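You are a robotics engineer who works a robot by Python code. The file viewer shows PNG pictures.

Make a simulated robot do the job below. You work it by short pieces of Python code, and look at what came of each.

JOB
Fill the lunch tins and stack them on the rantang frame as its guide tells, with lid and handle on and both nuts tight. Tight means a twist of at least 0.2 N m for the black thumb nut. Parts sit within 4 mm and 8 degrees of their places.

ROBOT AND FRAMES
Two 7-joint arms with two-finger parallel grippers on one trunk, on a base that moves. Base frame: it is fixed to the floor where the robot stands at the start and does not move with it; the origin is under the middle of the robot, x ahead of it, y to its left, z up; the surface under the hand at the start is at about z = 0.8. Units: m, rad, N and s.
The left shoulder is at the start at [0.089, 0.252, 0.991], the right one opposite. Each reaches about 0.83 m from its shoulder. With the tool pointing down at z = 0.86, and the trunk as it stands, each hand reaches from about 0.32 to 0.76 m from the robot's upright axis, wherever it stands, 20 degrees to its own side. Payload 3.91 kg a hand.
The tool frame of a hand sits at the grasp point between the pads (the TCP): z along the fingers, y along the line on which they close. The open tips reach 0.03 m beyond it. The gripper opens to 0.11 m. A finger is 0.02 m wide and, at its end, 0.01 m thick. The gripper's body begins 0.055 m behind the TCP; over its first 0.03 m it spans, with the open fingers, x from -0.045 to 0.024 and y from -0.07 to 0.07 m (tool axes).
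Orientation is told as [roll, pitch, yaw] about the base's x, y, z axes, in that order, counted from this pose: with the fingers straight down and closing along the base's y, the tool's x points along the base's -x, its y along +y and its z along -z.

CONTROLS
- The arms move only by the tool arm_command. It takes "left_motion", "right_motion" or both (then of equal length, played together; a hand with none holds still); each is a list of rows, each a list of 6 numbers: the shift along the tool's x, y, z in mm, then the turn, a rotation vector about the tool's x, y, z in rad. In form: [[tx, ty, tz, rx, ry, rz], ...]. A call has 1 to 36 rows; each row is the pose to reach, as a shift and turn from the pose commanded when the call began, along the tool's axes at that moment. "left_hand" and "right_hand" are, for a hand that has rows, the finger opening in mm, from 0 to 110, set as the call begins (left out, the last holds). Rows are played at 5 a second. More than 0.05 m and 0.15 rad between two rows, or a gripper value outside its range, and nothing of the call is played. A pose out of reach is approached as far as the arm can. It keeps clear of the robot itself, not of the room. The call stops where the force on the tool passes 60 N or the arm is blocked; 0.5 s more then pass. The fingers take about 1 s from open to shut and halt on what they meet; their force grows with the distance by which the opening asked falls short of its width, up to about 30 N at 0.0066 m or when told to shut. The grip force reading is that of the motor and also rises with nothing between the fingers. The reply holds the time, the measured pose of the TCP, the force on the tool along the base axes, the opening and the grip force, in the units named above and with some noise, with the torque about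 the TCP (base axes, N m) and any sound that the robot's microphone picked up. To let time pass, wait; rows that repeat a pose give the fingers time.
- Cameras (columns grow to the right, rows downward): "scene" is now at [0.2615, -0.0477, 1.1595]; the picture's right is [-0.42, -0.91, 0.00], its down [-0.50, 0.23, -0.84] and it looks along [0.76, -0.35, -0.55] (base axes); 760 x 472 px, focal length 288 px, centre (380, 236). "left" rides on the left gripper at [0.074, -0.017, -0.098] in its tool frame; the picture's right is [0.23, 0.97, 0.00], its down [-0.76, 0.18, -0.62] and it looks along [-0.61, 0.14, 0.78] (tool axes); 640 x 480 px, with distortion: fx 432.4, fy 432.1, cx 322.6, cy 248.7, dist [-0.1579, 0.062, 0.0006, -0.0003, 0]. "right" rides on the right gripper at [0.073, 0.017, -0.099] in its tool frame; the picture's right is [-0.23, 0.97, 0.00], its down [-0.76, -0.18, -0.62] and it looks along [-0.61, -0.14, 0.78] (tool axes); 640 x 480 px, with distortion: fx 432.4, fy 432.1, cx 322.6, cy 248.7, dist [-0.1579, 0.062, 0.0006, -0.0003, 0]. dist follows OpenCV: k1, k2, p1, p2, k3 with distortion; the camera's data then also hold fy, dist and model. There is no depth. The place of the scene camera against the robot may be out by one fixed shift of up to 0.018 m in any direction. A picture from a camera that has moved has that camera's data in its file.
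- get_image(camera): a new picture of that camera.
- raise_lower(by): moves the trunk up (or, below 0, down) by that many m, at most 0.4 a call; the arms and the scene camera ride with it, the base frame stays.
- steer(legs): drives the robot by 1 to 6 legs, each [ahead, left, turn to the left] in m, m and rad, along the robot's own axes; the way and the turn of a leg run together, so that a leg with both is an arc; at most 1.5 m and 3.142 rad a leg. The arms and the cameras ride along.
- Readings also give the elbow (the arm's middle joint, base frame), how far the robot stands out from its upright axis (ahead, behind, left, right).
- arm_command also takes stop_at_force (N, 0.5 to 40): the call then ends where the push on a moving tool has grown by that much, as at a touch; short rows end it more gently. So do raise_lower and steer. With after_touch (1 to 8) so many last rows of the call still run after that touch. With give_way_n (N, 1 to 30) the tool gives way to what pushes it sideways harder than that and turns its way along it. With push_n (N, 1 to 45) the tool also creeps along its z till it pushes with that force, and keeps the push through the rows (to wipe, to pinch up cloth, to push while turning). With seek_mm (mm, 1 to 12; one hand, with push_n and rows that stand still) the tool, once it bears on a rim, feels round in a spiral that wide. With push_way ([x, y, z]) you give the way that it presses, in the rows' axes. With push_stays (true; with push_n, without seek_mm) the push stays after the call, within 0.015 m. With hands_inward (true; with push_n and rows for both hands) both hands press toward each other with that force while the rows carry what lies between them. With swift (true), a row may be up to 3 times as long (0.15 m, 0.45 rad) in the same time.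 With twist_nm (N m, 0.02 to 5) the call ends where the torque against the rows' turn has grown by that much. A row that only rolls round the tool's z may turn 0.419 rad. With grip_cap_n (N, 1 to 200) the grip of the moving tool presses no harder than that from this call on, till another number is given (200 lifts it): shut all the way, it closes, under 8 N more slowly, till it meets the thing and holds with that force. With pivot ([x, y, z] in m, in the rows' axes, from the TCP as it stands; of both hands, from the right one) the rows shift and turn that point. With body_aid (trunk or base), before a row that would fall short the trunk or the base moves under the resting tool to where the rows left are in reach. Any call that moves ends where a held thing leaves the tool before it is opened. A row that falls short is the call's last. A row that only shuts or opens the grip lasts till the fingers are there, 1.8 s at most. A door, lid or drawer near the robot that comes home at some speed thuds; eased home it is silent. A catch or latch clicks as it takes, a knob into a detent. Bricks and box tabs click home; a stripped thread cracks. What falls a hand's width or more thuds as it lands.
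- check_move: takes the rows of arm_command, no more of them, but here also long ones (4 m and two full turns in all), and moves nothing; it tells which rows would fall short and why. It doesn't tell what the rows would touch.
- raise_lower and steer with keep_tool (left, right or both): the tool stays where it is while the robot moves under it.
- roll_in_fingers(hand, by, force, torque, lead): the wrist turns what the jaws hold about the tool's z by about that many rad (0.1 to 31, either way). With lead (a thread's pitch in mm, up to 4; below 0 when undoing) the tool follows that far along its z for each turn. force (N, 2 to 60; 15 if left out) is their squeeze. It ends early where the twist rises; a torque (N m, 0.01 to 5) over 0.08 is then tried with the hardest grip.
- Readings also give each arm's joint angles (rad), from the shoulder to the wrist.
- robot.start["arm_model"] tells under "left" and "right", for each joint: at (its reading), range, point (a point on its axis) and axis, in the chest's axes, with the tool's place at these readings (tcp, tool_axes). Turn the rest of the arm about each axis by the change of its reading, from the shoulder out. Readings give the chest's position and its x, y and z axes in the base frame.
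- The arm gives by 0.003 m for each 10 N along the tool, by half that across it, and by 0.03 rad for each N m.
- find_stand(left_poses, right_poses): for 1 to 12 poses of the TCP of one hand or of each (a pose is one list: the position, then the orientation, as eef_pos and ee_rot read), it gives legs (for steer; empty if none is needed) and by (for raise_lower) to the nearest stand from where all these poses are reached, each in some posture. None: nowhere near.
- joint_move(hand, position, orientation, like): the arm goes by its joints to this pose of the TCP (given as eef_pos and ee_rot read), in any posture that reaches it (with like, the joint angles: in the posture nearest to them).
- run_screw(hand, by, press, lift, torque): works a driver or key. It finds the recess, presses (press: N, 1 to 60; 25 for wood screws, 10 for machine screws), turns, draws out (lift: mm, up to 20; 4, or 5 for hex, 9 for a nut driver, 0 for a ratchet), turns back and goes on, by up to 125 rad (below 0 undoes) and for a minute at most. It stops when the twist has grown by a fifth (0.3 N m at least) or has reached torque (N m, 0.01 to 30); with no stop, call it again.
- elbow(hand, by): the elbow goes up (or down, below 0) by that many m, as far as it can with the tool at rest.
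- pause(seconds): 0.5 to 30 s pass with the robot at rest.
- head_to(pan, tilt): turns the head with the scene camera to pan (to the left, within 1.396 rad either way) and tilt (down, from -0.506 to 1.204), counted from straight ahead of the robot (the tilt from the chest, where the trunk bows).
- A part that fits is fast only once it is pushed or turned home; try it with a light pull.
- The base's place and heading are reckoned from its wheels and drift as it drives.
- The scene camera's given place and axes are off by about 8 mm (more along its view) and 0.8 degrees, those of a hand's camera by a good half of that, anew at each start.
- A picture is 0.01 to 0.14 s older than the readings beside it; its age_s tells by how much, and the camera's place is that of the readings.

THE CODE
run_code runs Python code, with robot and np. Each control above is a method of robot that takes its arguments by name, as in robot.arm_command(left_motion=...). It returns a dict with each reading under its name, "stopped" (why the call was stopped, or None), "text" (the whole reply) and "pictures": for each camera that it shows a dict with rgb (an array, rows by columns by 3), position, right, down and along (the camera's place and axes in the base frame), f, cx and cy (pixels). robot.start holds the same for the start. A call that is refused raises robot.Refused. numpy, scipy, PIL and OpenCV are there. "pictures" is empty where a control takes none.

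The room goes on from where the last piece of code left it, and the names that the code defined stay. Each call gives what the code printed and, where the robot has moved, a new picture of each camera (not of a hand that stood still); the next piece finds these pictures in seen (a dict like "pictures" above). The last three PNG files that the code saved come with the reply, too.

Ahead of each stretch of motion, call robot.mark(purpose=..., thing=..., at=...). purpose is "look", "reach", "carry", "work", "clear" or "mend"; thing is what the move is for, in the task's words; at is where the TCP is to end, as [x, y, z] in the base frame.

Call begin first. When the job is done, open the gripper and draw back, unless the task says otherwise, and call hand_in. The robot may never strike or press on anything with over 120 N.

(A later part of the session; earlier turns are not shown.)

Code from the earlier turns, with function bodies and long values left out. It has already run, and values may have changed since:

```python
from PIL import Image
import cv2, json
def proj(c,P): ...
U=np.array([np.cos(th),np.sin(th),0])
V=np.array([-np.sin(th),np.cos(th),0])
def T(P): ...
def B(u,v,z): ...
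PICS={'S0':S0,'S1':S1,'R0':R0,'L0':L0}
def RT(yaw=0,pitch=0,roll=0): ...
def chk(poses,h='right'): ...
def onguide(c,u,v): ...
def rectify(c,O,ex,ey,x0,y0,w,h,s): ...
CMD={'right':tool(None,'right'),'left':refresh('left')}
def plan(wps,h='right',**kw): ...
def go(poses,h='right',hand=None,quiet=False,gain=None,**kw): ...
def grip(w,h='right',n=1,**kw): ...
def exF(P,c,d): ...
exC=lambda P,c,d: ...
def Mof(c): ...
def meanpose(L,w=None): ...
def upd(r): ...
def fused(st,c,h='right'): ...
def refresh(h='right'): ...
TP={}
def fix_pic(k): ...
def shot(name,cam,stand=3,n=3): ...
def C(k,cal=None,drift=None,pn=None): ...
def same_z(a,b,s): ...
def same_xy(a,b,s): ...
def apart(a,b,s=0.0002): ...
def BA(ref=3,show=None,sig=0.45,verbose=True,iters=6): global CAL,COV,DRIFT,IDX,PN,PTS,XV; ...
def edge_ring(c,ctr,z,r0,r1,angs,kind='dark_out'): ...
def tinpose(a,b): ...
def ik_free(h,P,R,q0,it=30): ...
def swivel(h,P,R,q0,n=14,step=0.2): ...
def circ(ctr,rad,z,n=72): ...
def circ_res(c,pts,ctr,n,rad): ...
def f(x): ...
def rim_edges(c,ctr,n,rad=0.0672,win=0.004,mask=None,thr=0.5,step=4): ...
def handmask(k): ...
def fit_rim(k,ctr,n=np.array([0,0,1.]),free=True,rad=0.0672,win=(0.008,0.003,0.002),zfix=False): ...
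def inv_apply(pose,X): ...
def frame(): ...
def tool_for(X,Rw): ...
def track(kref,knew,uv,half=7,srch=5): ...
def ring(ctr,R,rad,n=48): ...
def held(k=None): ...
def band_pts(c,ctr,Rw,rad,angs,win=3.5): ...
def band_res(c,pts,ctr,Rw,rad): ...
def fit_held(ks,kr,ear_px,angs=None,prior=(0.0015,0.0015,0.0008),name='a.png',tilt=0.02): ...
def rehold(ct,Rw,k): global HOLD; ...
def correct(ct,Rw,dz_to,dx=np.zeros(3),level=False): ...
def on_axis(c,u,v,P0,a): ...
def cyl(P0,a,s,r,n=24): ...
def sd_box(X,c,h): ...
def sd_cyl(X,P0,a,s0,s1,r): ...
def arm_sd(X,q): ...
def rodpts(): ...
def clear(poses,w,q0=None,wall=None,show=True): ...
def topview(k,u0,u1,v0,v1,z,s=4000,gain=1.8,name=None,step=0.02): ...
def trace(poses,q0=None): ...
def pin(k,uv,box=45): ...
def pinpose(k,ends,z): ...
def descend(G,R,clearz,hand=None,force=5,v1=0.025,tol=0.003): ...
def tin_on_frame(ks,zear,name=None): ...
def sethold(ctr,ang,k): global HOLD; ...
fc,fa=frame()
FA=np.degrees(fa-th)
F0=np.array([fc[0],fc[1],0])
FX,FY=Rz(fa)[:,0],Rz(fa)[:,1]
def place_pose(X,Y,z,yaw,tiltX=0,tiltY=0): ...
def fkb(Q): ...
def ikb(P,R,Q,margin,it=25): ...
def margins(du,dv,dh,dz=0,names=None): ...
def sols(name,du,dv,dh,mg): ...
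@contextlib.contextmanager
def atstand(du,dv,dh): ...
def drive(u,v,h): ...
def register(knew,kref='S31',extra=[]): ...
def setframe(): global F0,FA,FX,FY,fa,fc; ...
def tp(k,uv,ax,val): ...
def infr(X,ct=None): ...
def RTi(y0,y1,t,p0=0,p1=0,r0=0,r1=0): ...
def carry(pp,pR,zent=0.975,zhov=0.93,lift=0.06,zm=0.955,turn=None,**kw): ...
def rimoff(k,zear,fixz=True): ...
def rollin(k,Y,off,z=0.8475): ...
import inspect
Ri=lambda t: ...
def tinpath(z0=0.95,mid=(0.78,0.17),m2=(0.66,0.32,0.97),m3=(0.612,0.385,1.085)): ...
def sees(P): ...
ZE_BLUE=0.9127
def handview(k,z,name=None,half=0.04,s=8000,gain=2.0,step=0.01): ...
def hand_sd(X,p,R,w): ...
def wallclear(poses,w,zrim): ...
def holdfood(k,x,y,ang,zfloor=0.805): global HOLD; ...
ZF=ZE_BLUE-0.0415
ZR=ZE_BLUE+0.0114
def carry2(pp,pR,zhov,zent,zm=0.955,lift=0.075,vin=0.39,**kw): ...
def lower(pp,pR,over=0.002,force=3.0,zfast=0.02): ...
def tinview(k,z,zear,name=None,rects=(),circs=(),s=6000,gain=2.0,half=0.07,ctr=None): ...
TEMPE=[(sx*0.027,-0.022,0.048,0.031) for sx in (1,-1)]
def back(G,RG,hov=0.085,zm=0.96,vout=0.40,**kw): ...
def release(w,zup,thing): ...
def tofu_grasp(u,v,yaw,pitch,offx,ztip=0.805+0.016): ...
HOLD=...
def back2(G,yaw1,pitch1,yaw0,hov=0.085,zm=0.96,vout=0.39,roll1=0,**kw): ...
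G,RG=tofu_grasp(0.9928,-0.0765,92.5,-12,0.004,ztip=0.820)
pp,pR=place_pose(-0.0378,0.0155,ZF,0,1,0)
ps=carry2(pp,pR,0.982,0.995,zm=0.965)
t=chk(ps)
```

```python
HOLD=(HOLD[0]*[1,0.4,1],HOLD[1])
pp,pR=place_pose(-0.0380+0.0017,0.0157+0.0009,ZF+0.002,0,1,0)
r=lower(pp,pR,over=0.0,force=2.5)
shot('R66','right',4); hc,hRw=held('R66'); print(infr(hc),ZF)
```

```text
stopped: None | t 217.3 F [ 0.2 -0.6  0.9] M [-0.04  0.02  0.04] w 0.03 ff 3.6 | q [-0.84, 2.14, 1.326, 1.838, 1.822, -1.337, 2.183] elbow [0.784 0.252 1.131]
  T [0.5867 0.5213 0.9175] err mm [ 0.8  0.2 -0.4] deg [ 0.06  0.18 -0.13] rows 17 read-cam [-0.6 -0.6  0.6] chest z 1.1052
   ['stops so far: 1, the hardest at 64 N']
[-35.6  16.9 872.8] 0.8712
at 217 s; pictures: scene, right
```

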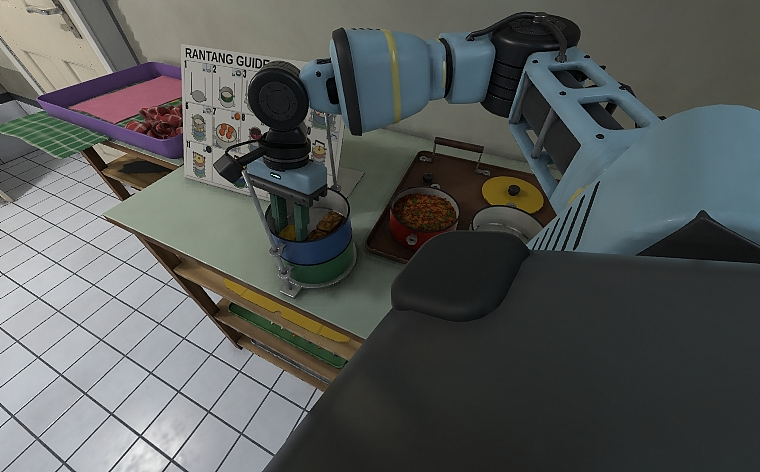

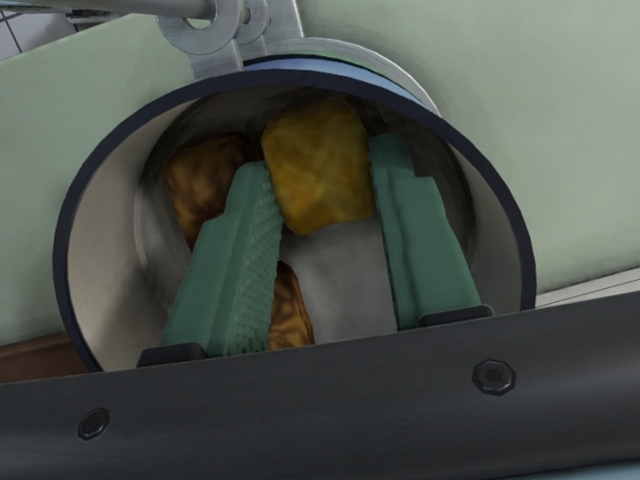

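```python
r=release(39,0.985,'tofu')
shot('R67','right',4)
TOFU=[(sx*0.0384,0.016,0.036,0.036) for sx in (1,0,-1)]
a=tinview('R67',ZF+0.025,ZE_BLUE,None,TOFU,s=5000,gain=1.5); b=tinview('R67',ZF+0.013,ZE_BLUE,None,TEMPE,s=5000)
Image.fromarray(np.hstack([a,b])).save('a.png')
ims=[topview(k,0.99,1.08,-0.06,0.03,0.829,s=5000,gain=1.5,step=0.01) for k in ['R57','R62']]
Image.fromarray(np.hstack(ims)).save('b.png')
```

```text
stopped: None | t 219.6 F [-0.7 -0.2 -0.2] M [ 0.01  0.   -0.03] w 0.0393 ff 0.0 | q [-0.717, 2.138, 1.375, 1.805, 1.92, -1.475, 2.175] elbow [0.783 0.249 1.155]
  T [0.5937 0.5213 0.9858] err mm [1.5 0.7 0.8] deg [ 0.16  0.1  -0.17] rows 6 read-cam [-0.3 -0.5  0. ] chest z 1.1043
   ['stops so far: 1, the hardest at 64 N']
R67 rim [0.6132 0.5054 0.9205] n [-0.  0.  1.] pts 48 med mm 0.21
R67 rim [0.6132 0.5054 0.9205] n [-0.  0.  1.] pts 48 med mm 0.21
at 220 s; pictures: scene, right, a.png, b.png
```

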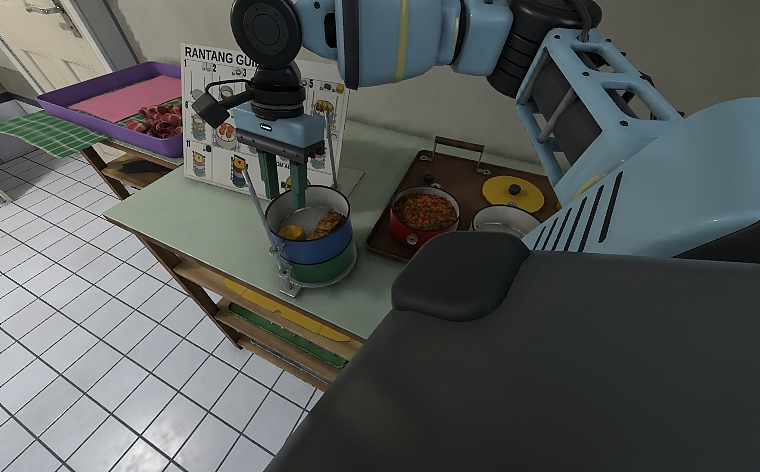

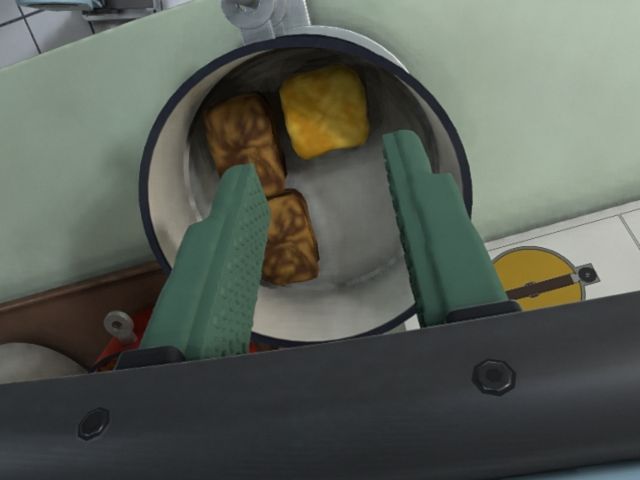

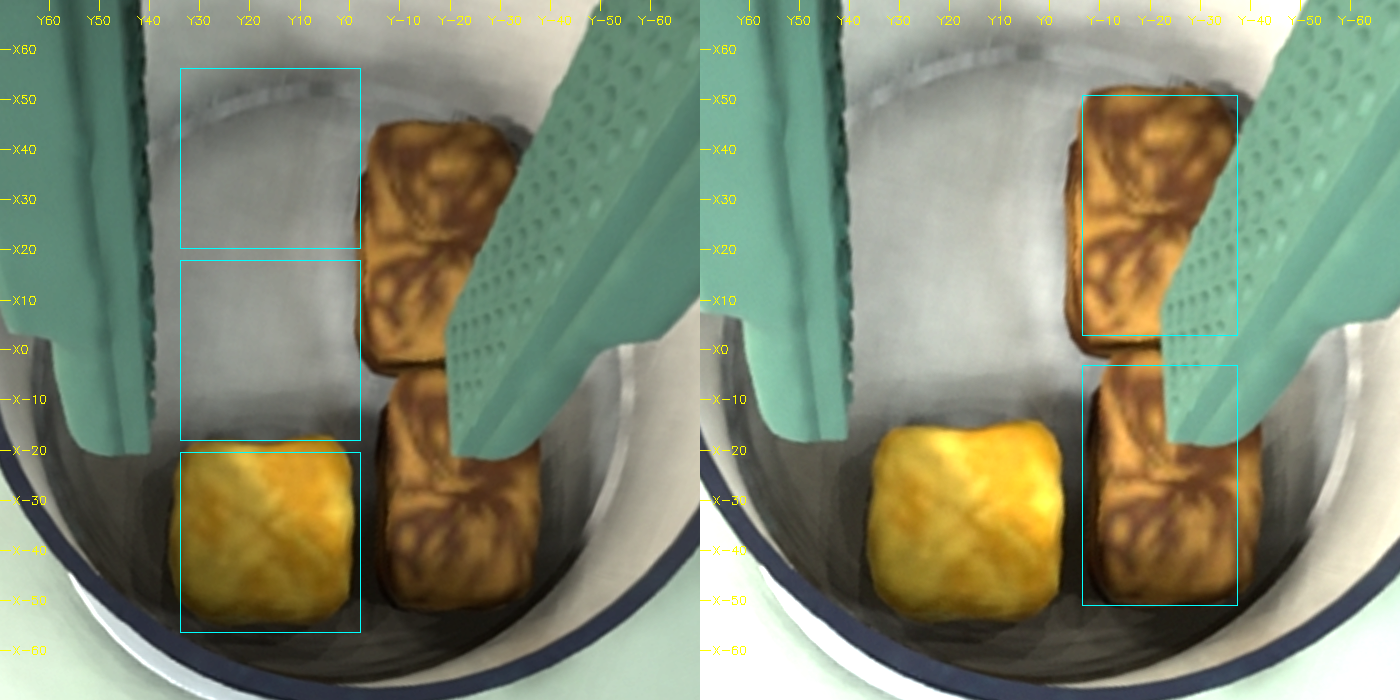

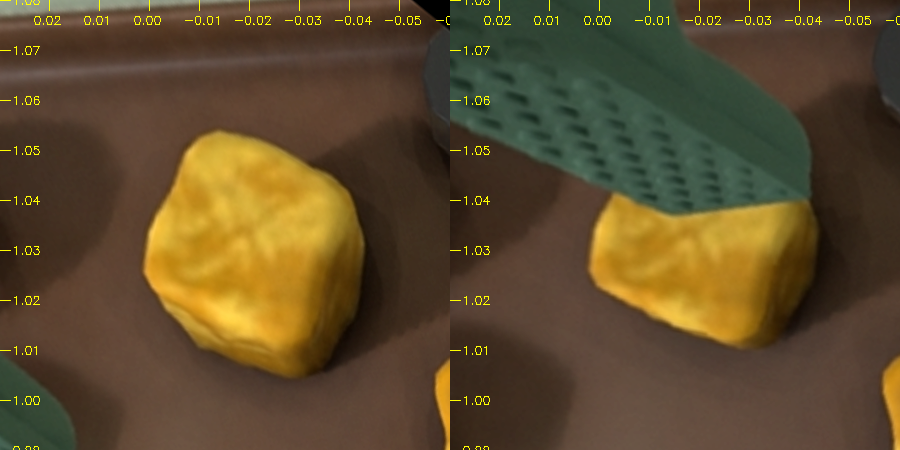

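```python
def patch(k,ct,X0,X1,Y0,Y1,z,s=5000):
    O=np.array([ct[0],ct[1],z])+X1*FX+Y1*FY
    g=rectify(C(k),O,-FY,-FX,0,0,Y1-Y0,X1-X0,s).astype(np.float32).sum(2)
    return g-cv2.GaussianBlur(g,(0,0),12)
cts={k:fit_rim(k,np.array([fc[0],fc[1],ZE_BLUE+0.0078]),free=False,win=(0.004,0.002),zfix=False)[0] for k in ['R56','R59','R61','R65','R66','R67']}
for ka,kb in [('R61','R67'),('R61','R65')]:
  for dz in [0.011,0.013,0.015,0.017]:
    a=patch(ka,cts[ka],0.025,0.048,-0.027,-0.009,ZF+dz); b=patch(kb,cts[kb],0.019,0.054,-0.033,-0.003,ZF+dz)
    m=cv2.matchTemplate(b,a,cv2.TM_CCOEFF_NORMED); i=np.unravel_index(m.argmax(),m.shape)
    print(ka,kb,dz,'dX,dY mm',-(i[0]-30)/5,-(i[1]-30)/5,m.max().round(2))
```

```text
R56 rim [0.6137 0.5053 0.9214] n [ 0. -0.  1.] pts 41 med mm 0.02
R59 rim [0.6133 0.5063 0.9209] n [-0. -0.  1.] pts 64 med mm 0.1
R61 rim [0.614  0.506  0.9222] n [-0. -0.  1.] pts 62 med mm 0.1
R65 rim [0.6133 0.5065 0.92  ] n [ 0. -0.  1.] pts 47 med mm 0.09
R66 rim [0.6128 0.5051 0.9201] n [0. 0. 1.] pts 39 med mm 0.08
R67 rim [0.6132 0.5058 0.9214] n [0. 0. 1.] pts 47 med mm 0.02
R61 R67 0.011 dX,dY mm 4.0 -1.8 0.95
R61 R67 0.013 dX,dY mm 2.4 -1.2 0.94
R61 R67 0.015 dX,dY mm 1.0 -0.4 0.94
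R61 R67 0.017 dX,dY mm -0.6 0.2 0.94
R61 R65 0.011 dX,dY mm 3.4 -1.4 0.94
R61 R65 0.013 dX,dY mm 1.8 -0.8 0.93
R61 R65 0.015 dX,dY mm 0.2 -0.2 0.93
R61 R65 0.017 dX,dY mm -1.4 0.4 0.92
at 220 s; pictures: none, as the robot has not moved
```

```python
TEMPE=[(sx*0.027,-0.022,0.049,0.032) for sx in (1,-1)]
a=tinview('R61',ZF+0.0155,ZE_BLUE,None,TEMPE,s=5000,ctr=cts['R61']); b=tinview('R67',ZF+0.0155,ZE_BLUE,None,TEMPE,s=5000,ctr=cts['R67'])
Image.fromarray(np.hstack([a,b])).save('a.png')
a=patch('R61',cts['R61'],-0.048,-0.024,-0.034,-0.010,ZF+0.0157); b=patch('R67',cts['R67'],-0.056,-0.016,-0.042,-0.002,ZF+0.0157)
best=[]
for ang in np.arange(-8,8.1,1):
    M=cv2.getRotationMatrix2D((a.shape[1]/2,a.shape[0]/2),ang,1); aa=cv2.warpAffine(a,M,a.shape[::-1])[10:-10,10:-10]
    m=cv2.matchTemplate(b,aa,cv2.TM_CCOEFF_NORMED); i=np.unravel_index(m.argmax(),m.shape); best.append((m.max().round(3),ang,-(i[0]-50)/5,-(i[1]-50)/5))
print(max(best))
```

```text
(np.float32(0.951), np.float64(-1.0), np.float64(0.8), np.float64(-4.4))
at 220 s; pictures: a.png
```

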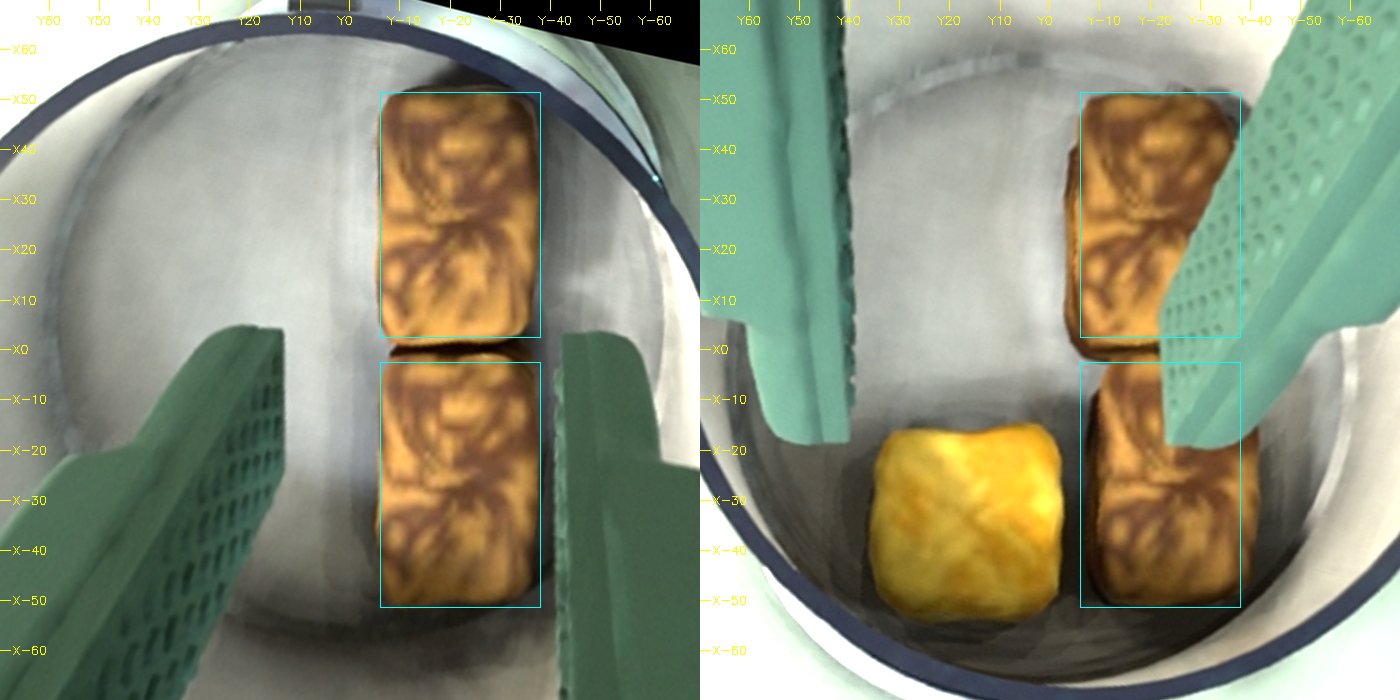

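```python
print({k:T(v).round(4).tolist() for k,v in PTS.items() if k.startswith('g')})
c=C('S50')
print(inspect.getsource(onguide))
for k in PICS:
    if k[0] in 'RL':
        c=C(k); P=(PTS['g_tl']+PTS['g_tr'])/2-[0,0,0.06]
        d=(P-c['position'])@c['along']
        if d>0.03:
            uv=proj(c,P)[0]
            if -50<uv[0]<700 and -50<uv[1]<420: print(k,uv.round(0),round(d,2))
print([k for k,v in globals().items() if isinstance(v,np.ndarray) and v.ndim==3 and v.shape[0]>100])
```

```text
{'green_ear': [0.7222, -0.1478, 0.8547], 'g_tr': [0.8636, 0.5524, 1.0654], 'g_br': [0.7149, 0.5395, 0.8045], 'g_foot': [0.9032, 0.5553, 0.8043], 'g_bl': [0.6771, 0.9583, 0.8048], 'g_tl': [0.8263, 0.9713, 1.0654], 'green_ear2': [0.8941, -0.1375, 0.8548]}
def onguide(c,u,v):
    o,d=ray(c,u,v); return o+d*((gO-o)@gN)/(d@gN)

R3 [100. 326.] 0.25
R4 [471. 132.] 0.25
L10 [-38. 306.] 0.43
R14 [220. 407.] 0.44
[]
at 220 s; pictures: none, as the robot has not moved
```

```python
O=PTS['g_tl']; ex=PTS['g_tr']-O; Wg=np.linalg.norm(ex); ex/=Wg; ey=PTS['g_bl']-O; ey-=ex*(ey@ex); Hg=np.linalg.norm(ey); ey/=Hg; print(Wg,Hg)
im=rectify(C('R4'),O,ex,ey,0,0,Wg,Hg,2500); Image.fromarray(np.clip(im*1.3,0,255).astype(np.uint8)).save('a.png')
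im=rectify(C('R4'),O,ex,ey,0.335,0.03,0.085,0.095,10000); Image.fromarray(np.clip(im*1.3,0,255).astype(np.uint8)).save('b.png')
```

```text
0.4205946124167257 0.3006070494388758
at 220 s; pictures: a.png, b.png
```

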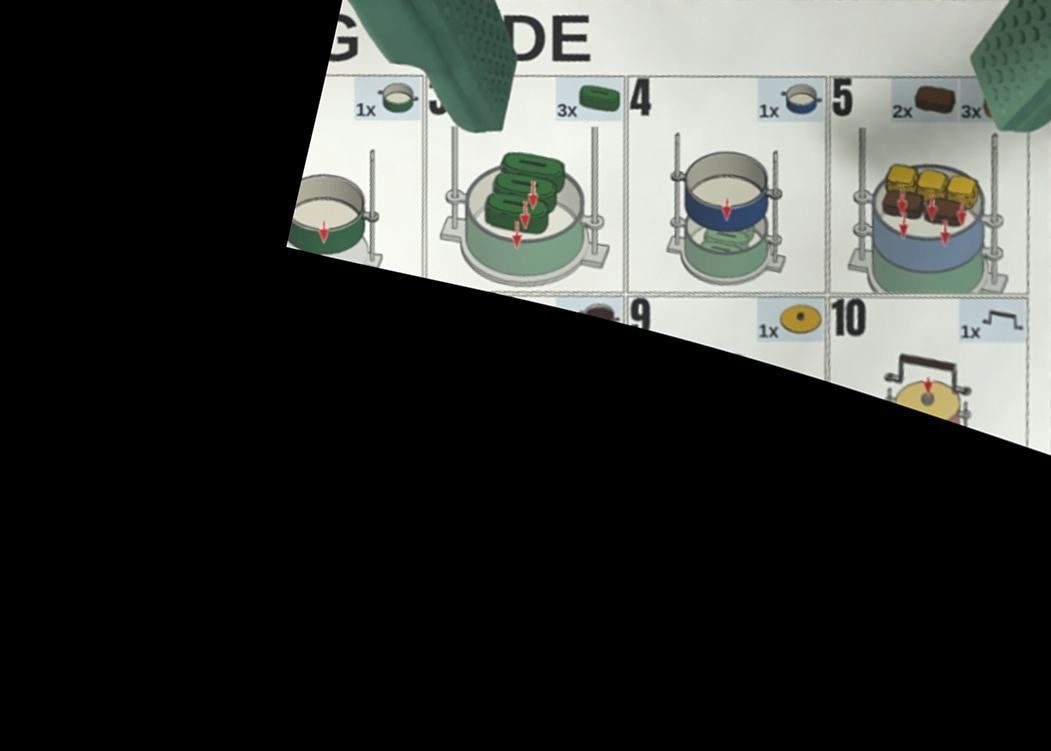

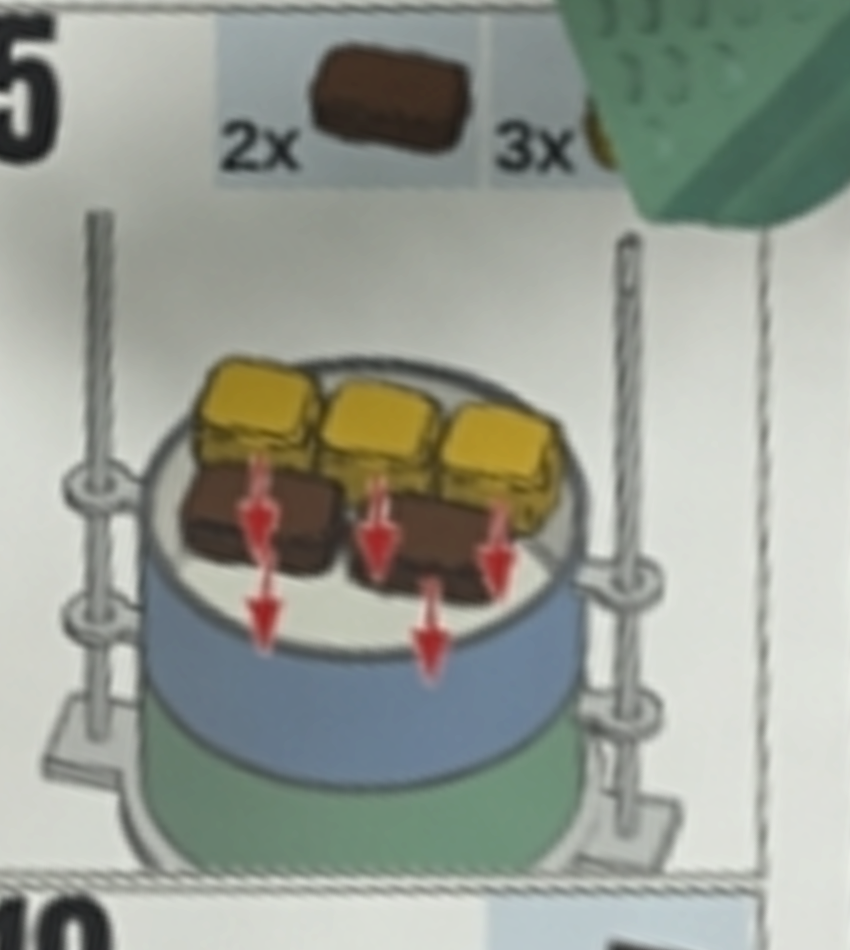

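```python
from scipy import ndimage as ndi
def gim(k,x0,y0,w,h,s=10000): return rectify(C(k),O,ex,ey,x0,y0,w,h,s)
Image.fromarray(np.clip(rectify(C('R3'),O,ex,ey,0,0,Wg,Hg,2500)*1.3,0,255).astype(np.uint8)).save('a.png')
im=gim('R4',0.17,0.03,0.25,0.095).astype(float)
red=im[...,0]-im[...,1]-np.abs(im[...,1]-im[...,2])*0.8
lab,n=ndi.label(red>35)
for i in range(1,n+1):
    m=lab==i
    if m.sum()>500:
        ys,xs=np.nonzero(m); w=red[m]-35
        print(i,'x',round((xs*w).sum()/w.sum(),1),'y',round((ys*w).sum()/w.sum(),1),'ymin/max',ys.min(),ys.max(),m.sum())
g=im.mean(2)
def rodx(xc,y0,y1):
    out=[]
    for ya in np.linspace(y0,y1,4)[:-1]:
        pr=g[int(ya):int(ya+(y1-y0)/3),xc-35:xc+36].mean(0); bg=np.linspace(pr[:6].mean(),pr[-6:].mean(),len(pr)); d=np.clip(bg-pr,0,None)
        h=d.max()*0.4; i=np.nonzero(d>h)[0]; a,b=i[0],i[-1]
        xa=a-(d[a]-h)/(d[a]-d[a-1]); xb=b+(d[b]-h)/(d[b]-d[b+1]); out.append(round(xc-35+(xa+xb)/2,1))
    return out
for nm,xl,xr,ya,yb in [('3',118,678,250,440),('4',1010,1402,330,380),('5',1749,2277,270,450)]:
    L=rodx(xl,ya,yb); R_=rodx(xr,ya,yb); print(nm,L,R_,(np.mean(L)+np.mean(R_))/2,np.mean(R_)-np.mean(L))
Image.fromarray(np.clip(im*1.3,0,255).astype(np.uint8)).resize((1500,570),Image.LANCZOS).save('b.png')
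```

```text
2 x 432.3 y 494.5 ymin/max 469 522 1155
5 x 1908.7 y 523.2 ymin/max 479 564 1835
14 x 2027.7 y 543.0 ymin/max 512 574 1588
16 x 1206.5 y 541.5 ymin/max 516 569 1166
20 x 2146.7 y 563.4 ymin/max 522 593 1508
21 x 400.0 y 574.9 ymin/max 548 603 1166
23 x 1913.9 y 614.7 ymin/max 591 642 1113
24 x 367.7 y 655.1 ymin/max 616 683 1327
25 x 2080.3 y 643.6 ymin/max 620 669 1092
3 [np.float64(118.5), np.float64(118.6), np.float64(118.6)] [np.float64(678.4), np.float64(678.3), np.float64(678.1)] 398.41666666666663 559.6999999999998
4 [np.float64(1008.3), np.float64(1008.0), np.float64(1008.2)] [np.float64(1401.0), np.float64(1401.3), np.float64(1400.9)] 1204.6166666666668 392.9000000000002
5 [np.float64(1748.5), np.float64(1747.9), np.float64(1748.1)] [np.float64(2277.2), np.float64(2277.5), np.float64(2277.0)] 2012.6999999999998 529.0666666666664
at 220 s; pictures: a.png, b.png
```

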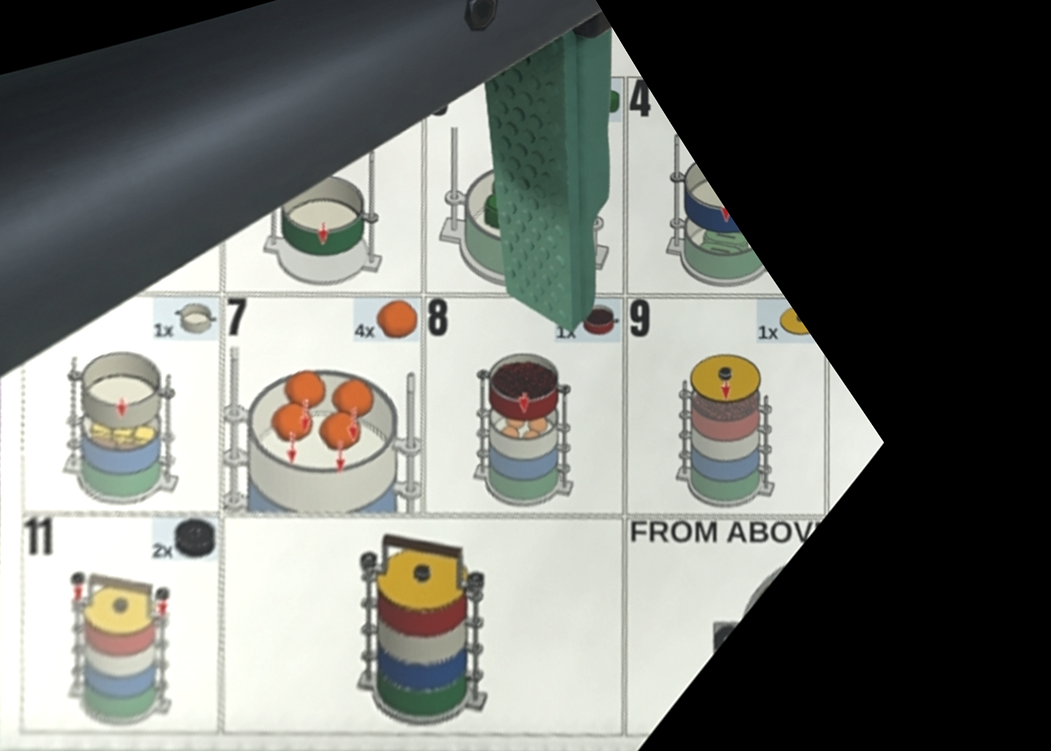

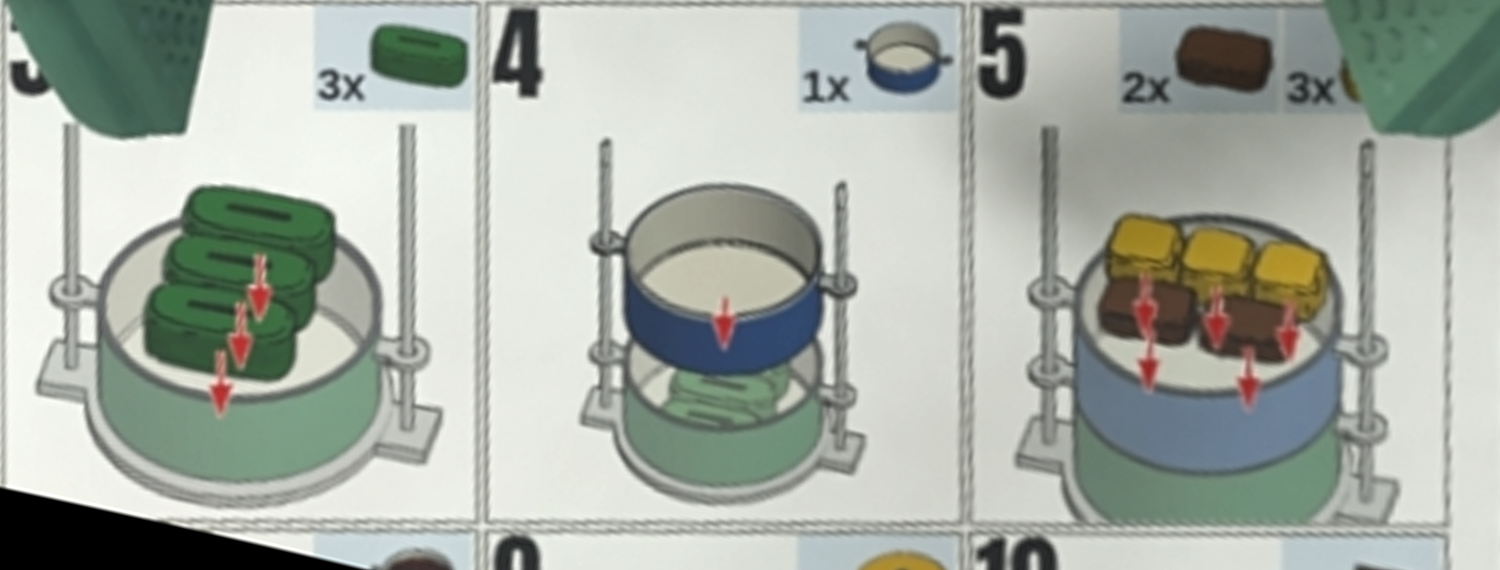

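```python
ZFL=0.872
TC=np.array([0.0016,0.0003])   # blue tin's middle as the hand camera sees it
def fpos(X,Y,z): return F0+(X+TC[0])*FX+(Y+TC[1])*FY+[0,0,z]
w=0.039; Rn=RT(FA)
Gn=fpos(-0.020,-0.0533-w/2,ZFL+0.005+0.03)
ps=plan([(Gn+[0,0,0.072],Rn)],v=0.025); ps2=plan([(Gn,Rn)],start=ps[-1],v=0.005)
print(chk(ps+ps2)); clear(ps+ps2,w)
robot.mark(purpose='mend',thing='tempe',at=[float(x) for x in Gn])
r=go(ps)
shot('R68','right',4)
ct,_,_=fit_rim('R68',np.array([fc[0],fc[1],0.921]),free=False,win=(0.004,0.002),zfix=True); print(infr(ct),infr(TP['R68'][0],ct))
tinview('R68',ZF+0.0155,ZE_BLUE,'a.png',TEMPE,s=6000,ctr=ct);
```

```text
every row is in reach
{'body': 42.5, 'finger': 50.2, 'flange': 50.5, 'camera': 21.0, 'bracket': 36.0, 'stated': 40.8, 'wrist': 68.3, 'neck': 73.6, 'bulb': 62.9} q [-0.75  2.    1.24  2.2   1.63 -1.45  2.43] elbow [0.803 0.21  1.132] joint margin 0.31 ik err 0.0
stopped: None | t 221.1 F [ 0.4 -1.1 -0.3] M [-0.02  0.04 -0.02] w 0.0393 ff 0.0 | q [-0.642, 2.004, 1.337, 2.173, 1.782, -1.592, 2.41] elbow [0.802 0.204 1.156]
  T [0.5938 0.4328 0.9791] err mm [ 0.6 -0.3  0.1] deg [ 0.1  -0.33 -0.08] rows 6 read-cam [-0.9  0.  -0.2] chest z 1.108
   ['stops so far: 1, the hardest at 64 N']
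R68 rim [0.6142 0.5059 0.921 ] n [0. 0. 1.] pts 36 med mm 0.08
[  2.7   0.3 921. ] [-20.4 -73.1 979.1]
at 221 s; pictures: scene, right, a.png
```

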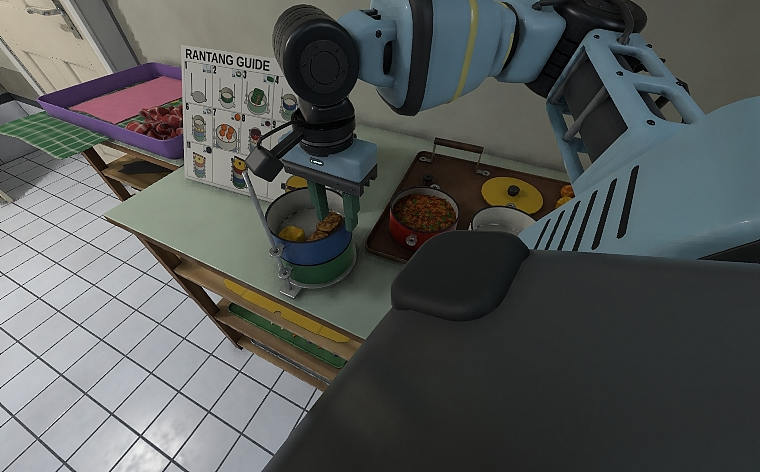

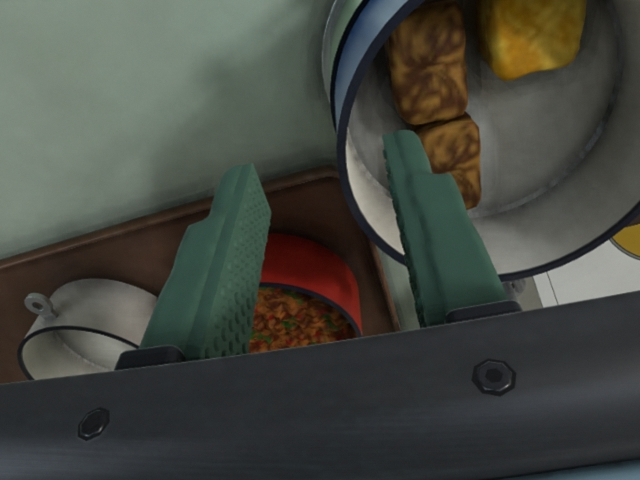

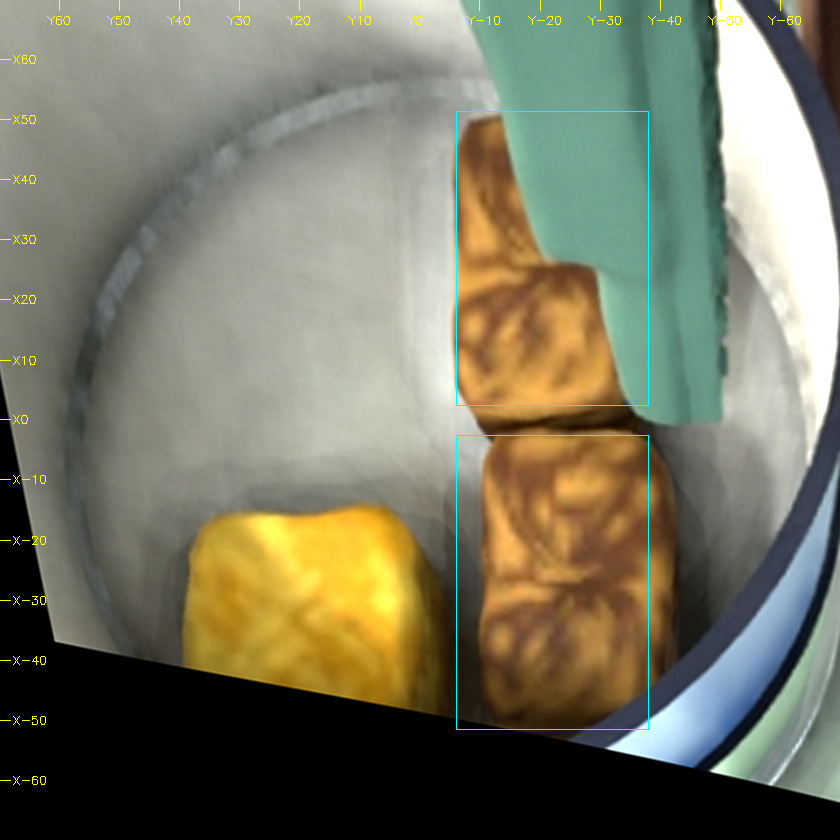

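```python
Gn2=Gn+0.001*FX
r=go(plan([(Gn2,Rn)],v=0.005,ease=(0.6,0.5)),stop_at_force=3,gain=0)
if not r['stopped']:
    r=go(plan([(Gn2+0.0052*FY,Rn)],v=0.002),stop_at_force=3,gain=0)
shot('R69','right',4)
ct,_,_=fit_rim('R69',np.array([fc[0],fc[1],0.921]),free=False,win=(0.004,0.002),zfix=True); print(infr(ct),infr(TP['R69'][0],ct))
tinview('R69',ZF+0.0155,ZE_BLUE,'a.png',TEMPE,s=6000,ctr=ct);
```

```text
stopped: None | t 224.7 F [-0.4  0.9  0.4] M [ 0.01 -0.    0.  ] w 0.0393 ff 0.1 | q [-0.768, 2.0, 1.248, 2.196, 1.621, -1.454, 2.424] elbow [0.804 0.208 1.132]
  T [0.5944 0.4346 0.9068] err mm [ 0.3  1.5 -0.2] deg [-0.06 -0.31 -0.05] rows 16 read-cam [-0.4  0.2  0.2] chest z 1.1065
   ['stops so far: 1, the hardest at 64 N']
stopped: None | t 226.1 F [ 0.1 -0.5 -0.2] M [ 0.    0.   -0.01] w 0.0393 ff 0.1 | q [-0.766, 2.011, 1.248, 2.18, 1.625, -1.45, 2.419] elbow [0.803 0.215 1.133]
  T [0.5944 0.4386 0.9076] err mm [0.3 0.4 0.6] deg [ 0.05 -0.29 -0.07] rows 6 read-cam [ 0.2 -0.8 -0.9] chest z 1.1065
   ['stops so far: 1, the hardest at 64 N']
R69 rim [0.6158 0.506  0.921 ] n [-0.  0.  1.] pts 15 med mm 0.07
[  4.2   0.5 921. ] [-21.4 -67.4 907.6]
at 226 s; pictures: scene, right, a.png
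```

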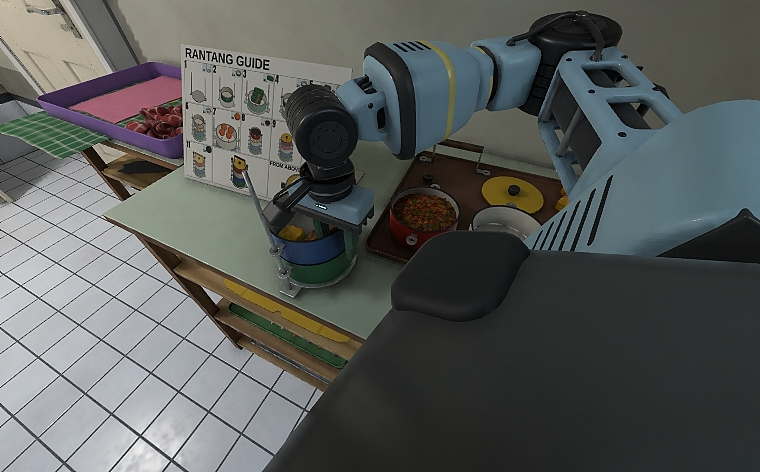

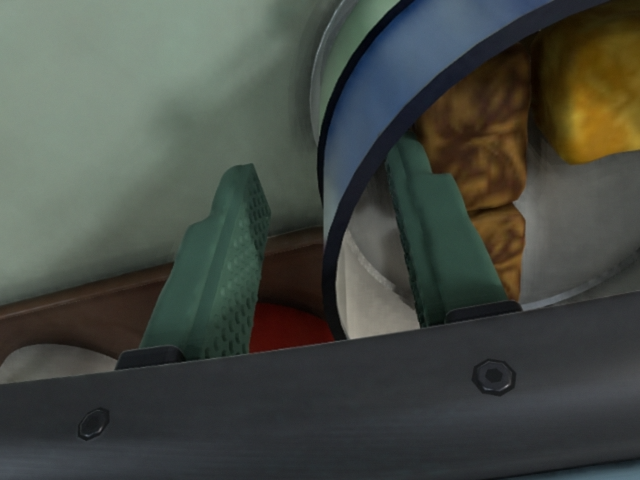

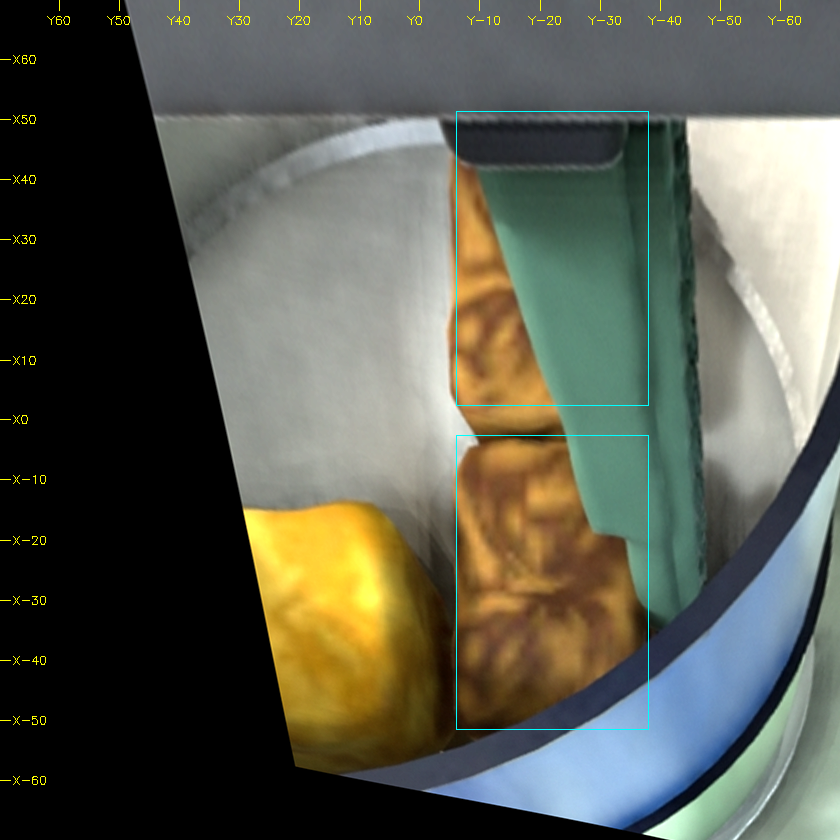

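```python
p,R=CMD['right']
G,RG=tofu_grasp(1.0335,-0.020,-25,0,0,ztip=0.8205)
H=G+[0,0,0.085]
a0=p-0.002*FY
ps0=plan([(a0+[0,0,0.002],R),(a0+[0,0,0.068],R)],v=0.02,blend=0.002)
robot.mark(purpose='clear',thing='tempe',at=[float(x) for x in ps0[-1][0]])
go(ps0)
shot('R70','right',4)
ct,_,_=fit_rim('R70',np.array([fc[0],fc[1],0.921]),free=False,win=(0.004,0.002),zfix=True)
tinview('R70',ZF+0.0155,ZE_BLUE,'b.png',TEMPE,s=6000,ctr=ct)
ps=plan([(B(0.68,0.33,0.975),RT(-5)),(B(0.88,0.15,0.96),RT(-18)),(H+[0,0,0.012]+0.015*V-0.015*U,RG),(H,RG)],blend=0.025)
t=chk(ps+plan([(G,RG)],start=ps[-1])); print(len(ps),t); clear(ps,0.046)
if t.startswith('every'):
    robot.mark(purpose='reach',thing='tofu',at=[float(x) for x in G])
    r=go(ps,hand=44)
    shot('R71','right',4)
    topview('R71',0.97,1.10,-0.085,0.045,0.830,s=6000,gain=1.5,name='a.png',step=0.01)
```

```text
stopped: None | t 227.7 F [-0.  -1.1  0. ] M [0.   0.01 0.01] w 0.0393 ff 0.0 | q [-0.681, 2.009, 1.353, 2.159, 1.763, -1.587, 2.403] elbow [0.799 0.204 1.156]
  T [0.5943 0.437  0.9744] err mm [ 0.2  0.8 -0.6] deg [ 0.01 -0.25 -0.06] rows 6 read-cam [ 0.6 -0.9 -0.2] chest z 1.1105
   ['stops so far: 1, the hardest at 64 N']
R70 rim [0.613  0.5062 0.921 ] n [0. 0. 1.] pts 36 med mm 0.1
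19 every row is in reach
{'body': 55.1, 'finger': 73.5, 'flange': 72.8, 'camera': 41.0, 'bracket': 56.0, 'stated': 41.6, 'wrist': 100.9, 'neck': 112.4, 'bulb': 111.3} q [-0.73  0.97  1.67  1.21  1.26 -1.85  0.81] elbow [ 0.745 -0.101  1.051] joint margin 0.02 ik err 0.0
stopped: None | t 232.0 F [ 1.1 -0.8 -0.3] M [ 0.03 -0.02  0.  ] w 0.0439 ff 0.0 | q [-0.855, 0.967, 1.686, 1.208, 1.367, -1.785, 0.827] elbow [ 0.748 -0.108  1.068]
  T [ 1.0345 -0.0183  0.9355] err mm [1.  1.7 0. ] deg [-0.23 -0.04  0.21] rows 19 read-cam [ 0.4  0.  -0.2] chest z 1.1042
   ['stops so far: 1, the hardest at 64 N']
at 232 s; pictures: scene, right, b.png, a.png
```

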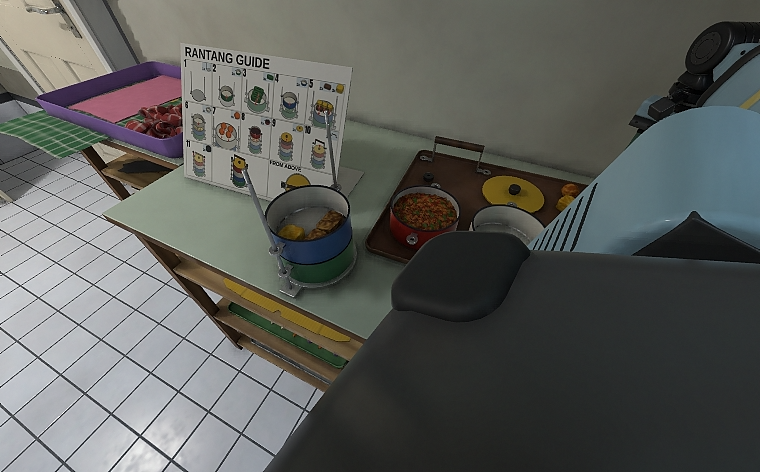

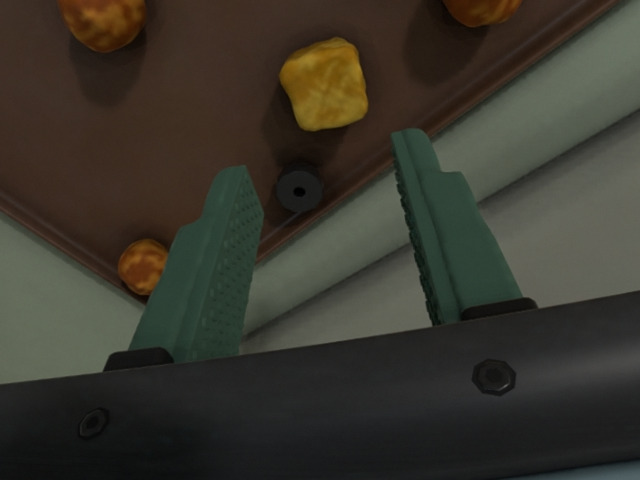

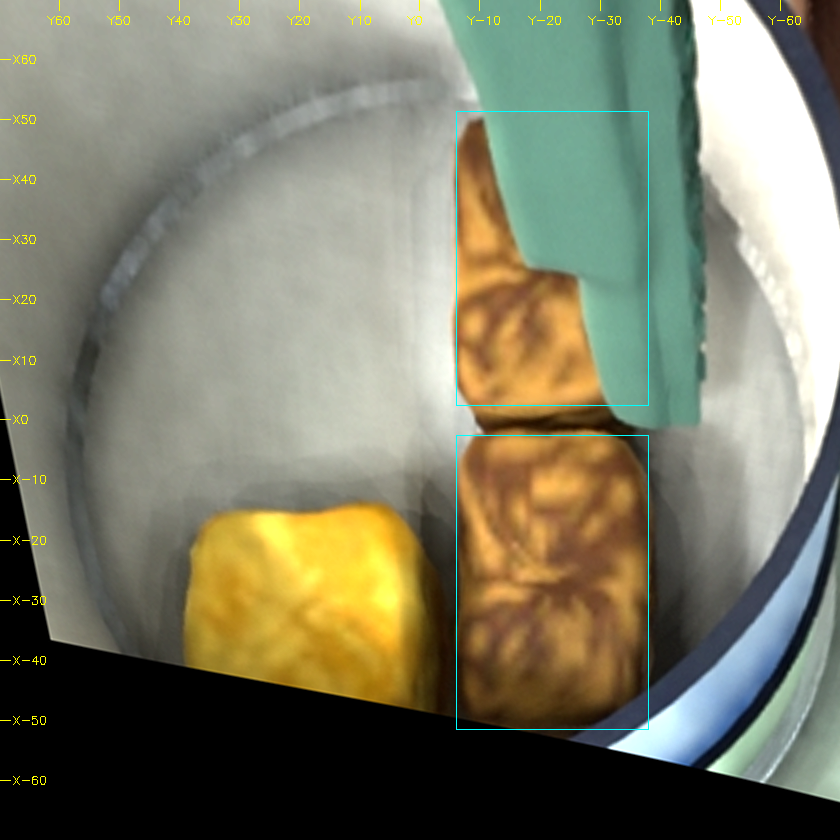

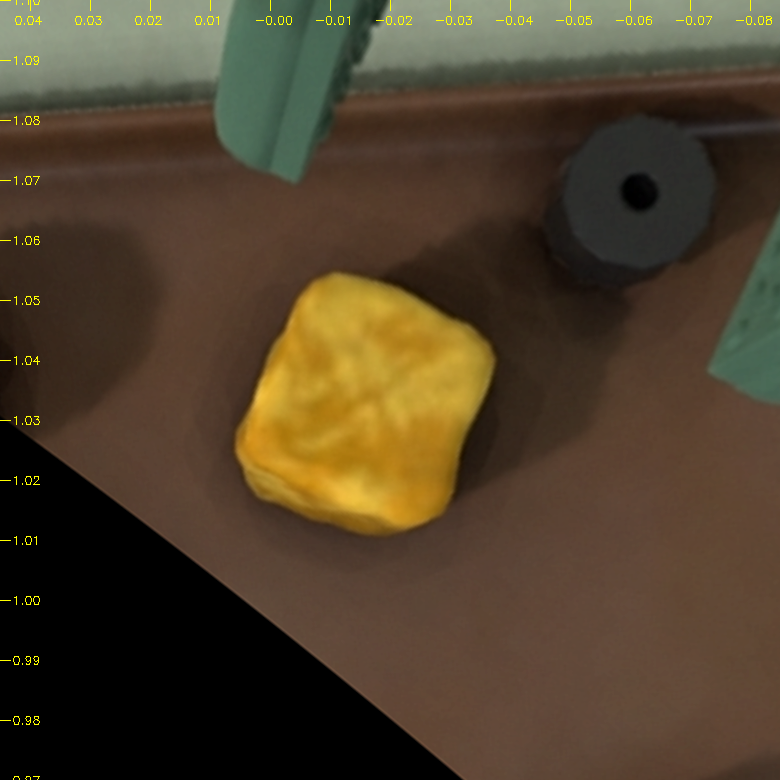

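```python
G,RG=tofu_grasp(1.0338,-0.0168,-21,0,0,ztip=0.8200)
r=descend(G,RG,0.022,force=3)
if r is not None and not r['stopped']:
    r=grip(22,grip_cap_n=5)
    shot('R72','right',4)
    a=handview('R72',TP['R72'][0][2]-0.828,None,half=0.035,gain=1.6); b=handview('R72',TP['R72'][0][2]-0.812,None,half=0.035,gain=1.6)
    Image.fromarray(np.hstack([a,b])).save('a.png'); print(T(TP['R72'][0]))
```

```text
stopped: None | t 234.8 F [ 0.2  0.5 -0.2] M [-0.02  0.   -0.02] w 0.0439 ff 0.1 | q [-0.742, 0.939, 1.417, 1.196, 1.372, -1.597, 0.763] elbow [ 0.735 -0.105  1.037]
  T [ 1.0339 -0.0174  0.8503] err mm [ 0.1 -0.6  0.3] deg [-0.09  0.22 -0.04] rows 5 read-cam [-0.2  0.1 -0.4] chest z 1.1062
   ['stops so far: 1, the hardest at 64 N']
stopped: None | t 236.6 F [-0.5  0.8  0.2] M [-0.02 -0.02  0.  ] w 0.0303 ff 6.4 | q [-0.74, 0.935, 1.421, 1.201, 1.368, -1.593, 0.764] elbow [ 0.741 -0.109  1.04 ]
  T [ 1.0345 -0.0174  0.8509] err mm [ 0.7 -0.6  0.9] deg [ 0.07 -0.2  -0.13] rows 1 read-cam [-0.5  0.1 -0.5] chest z 1.1062
   ['stops so far: 1, the hardest at 64 N']
[ 1.0345 -0.0174  0.8509]
at 237 s; pictures: scene, right, a.png
```

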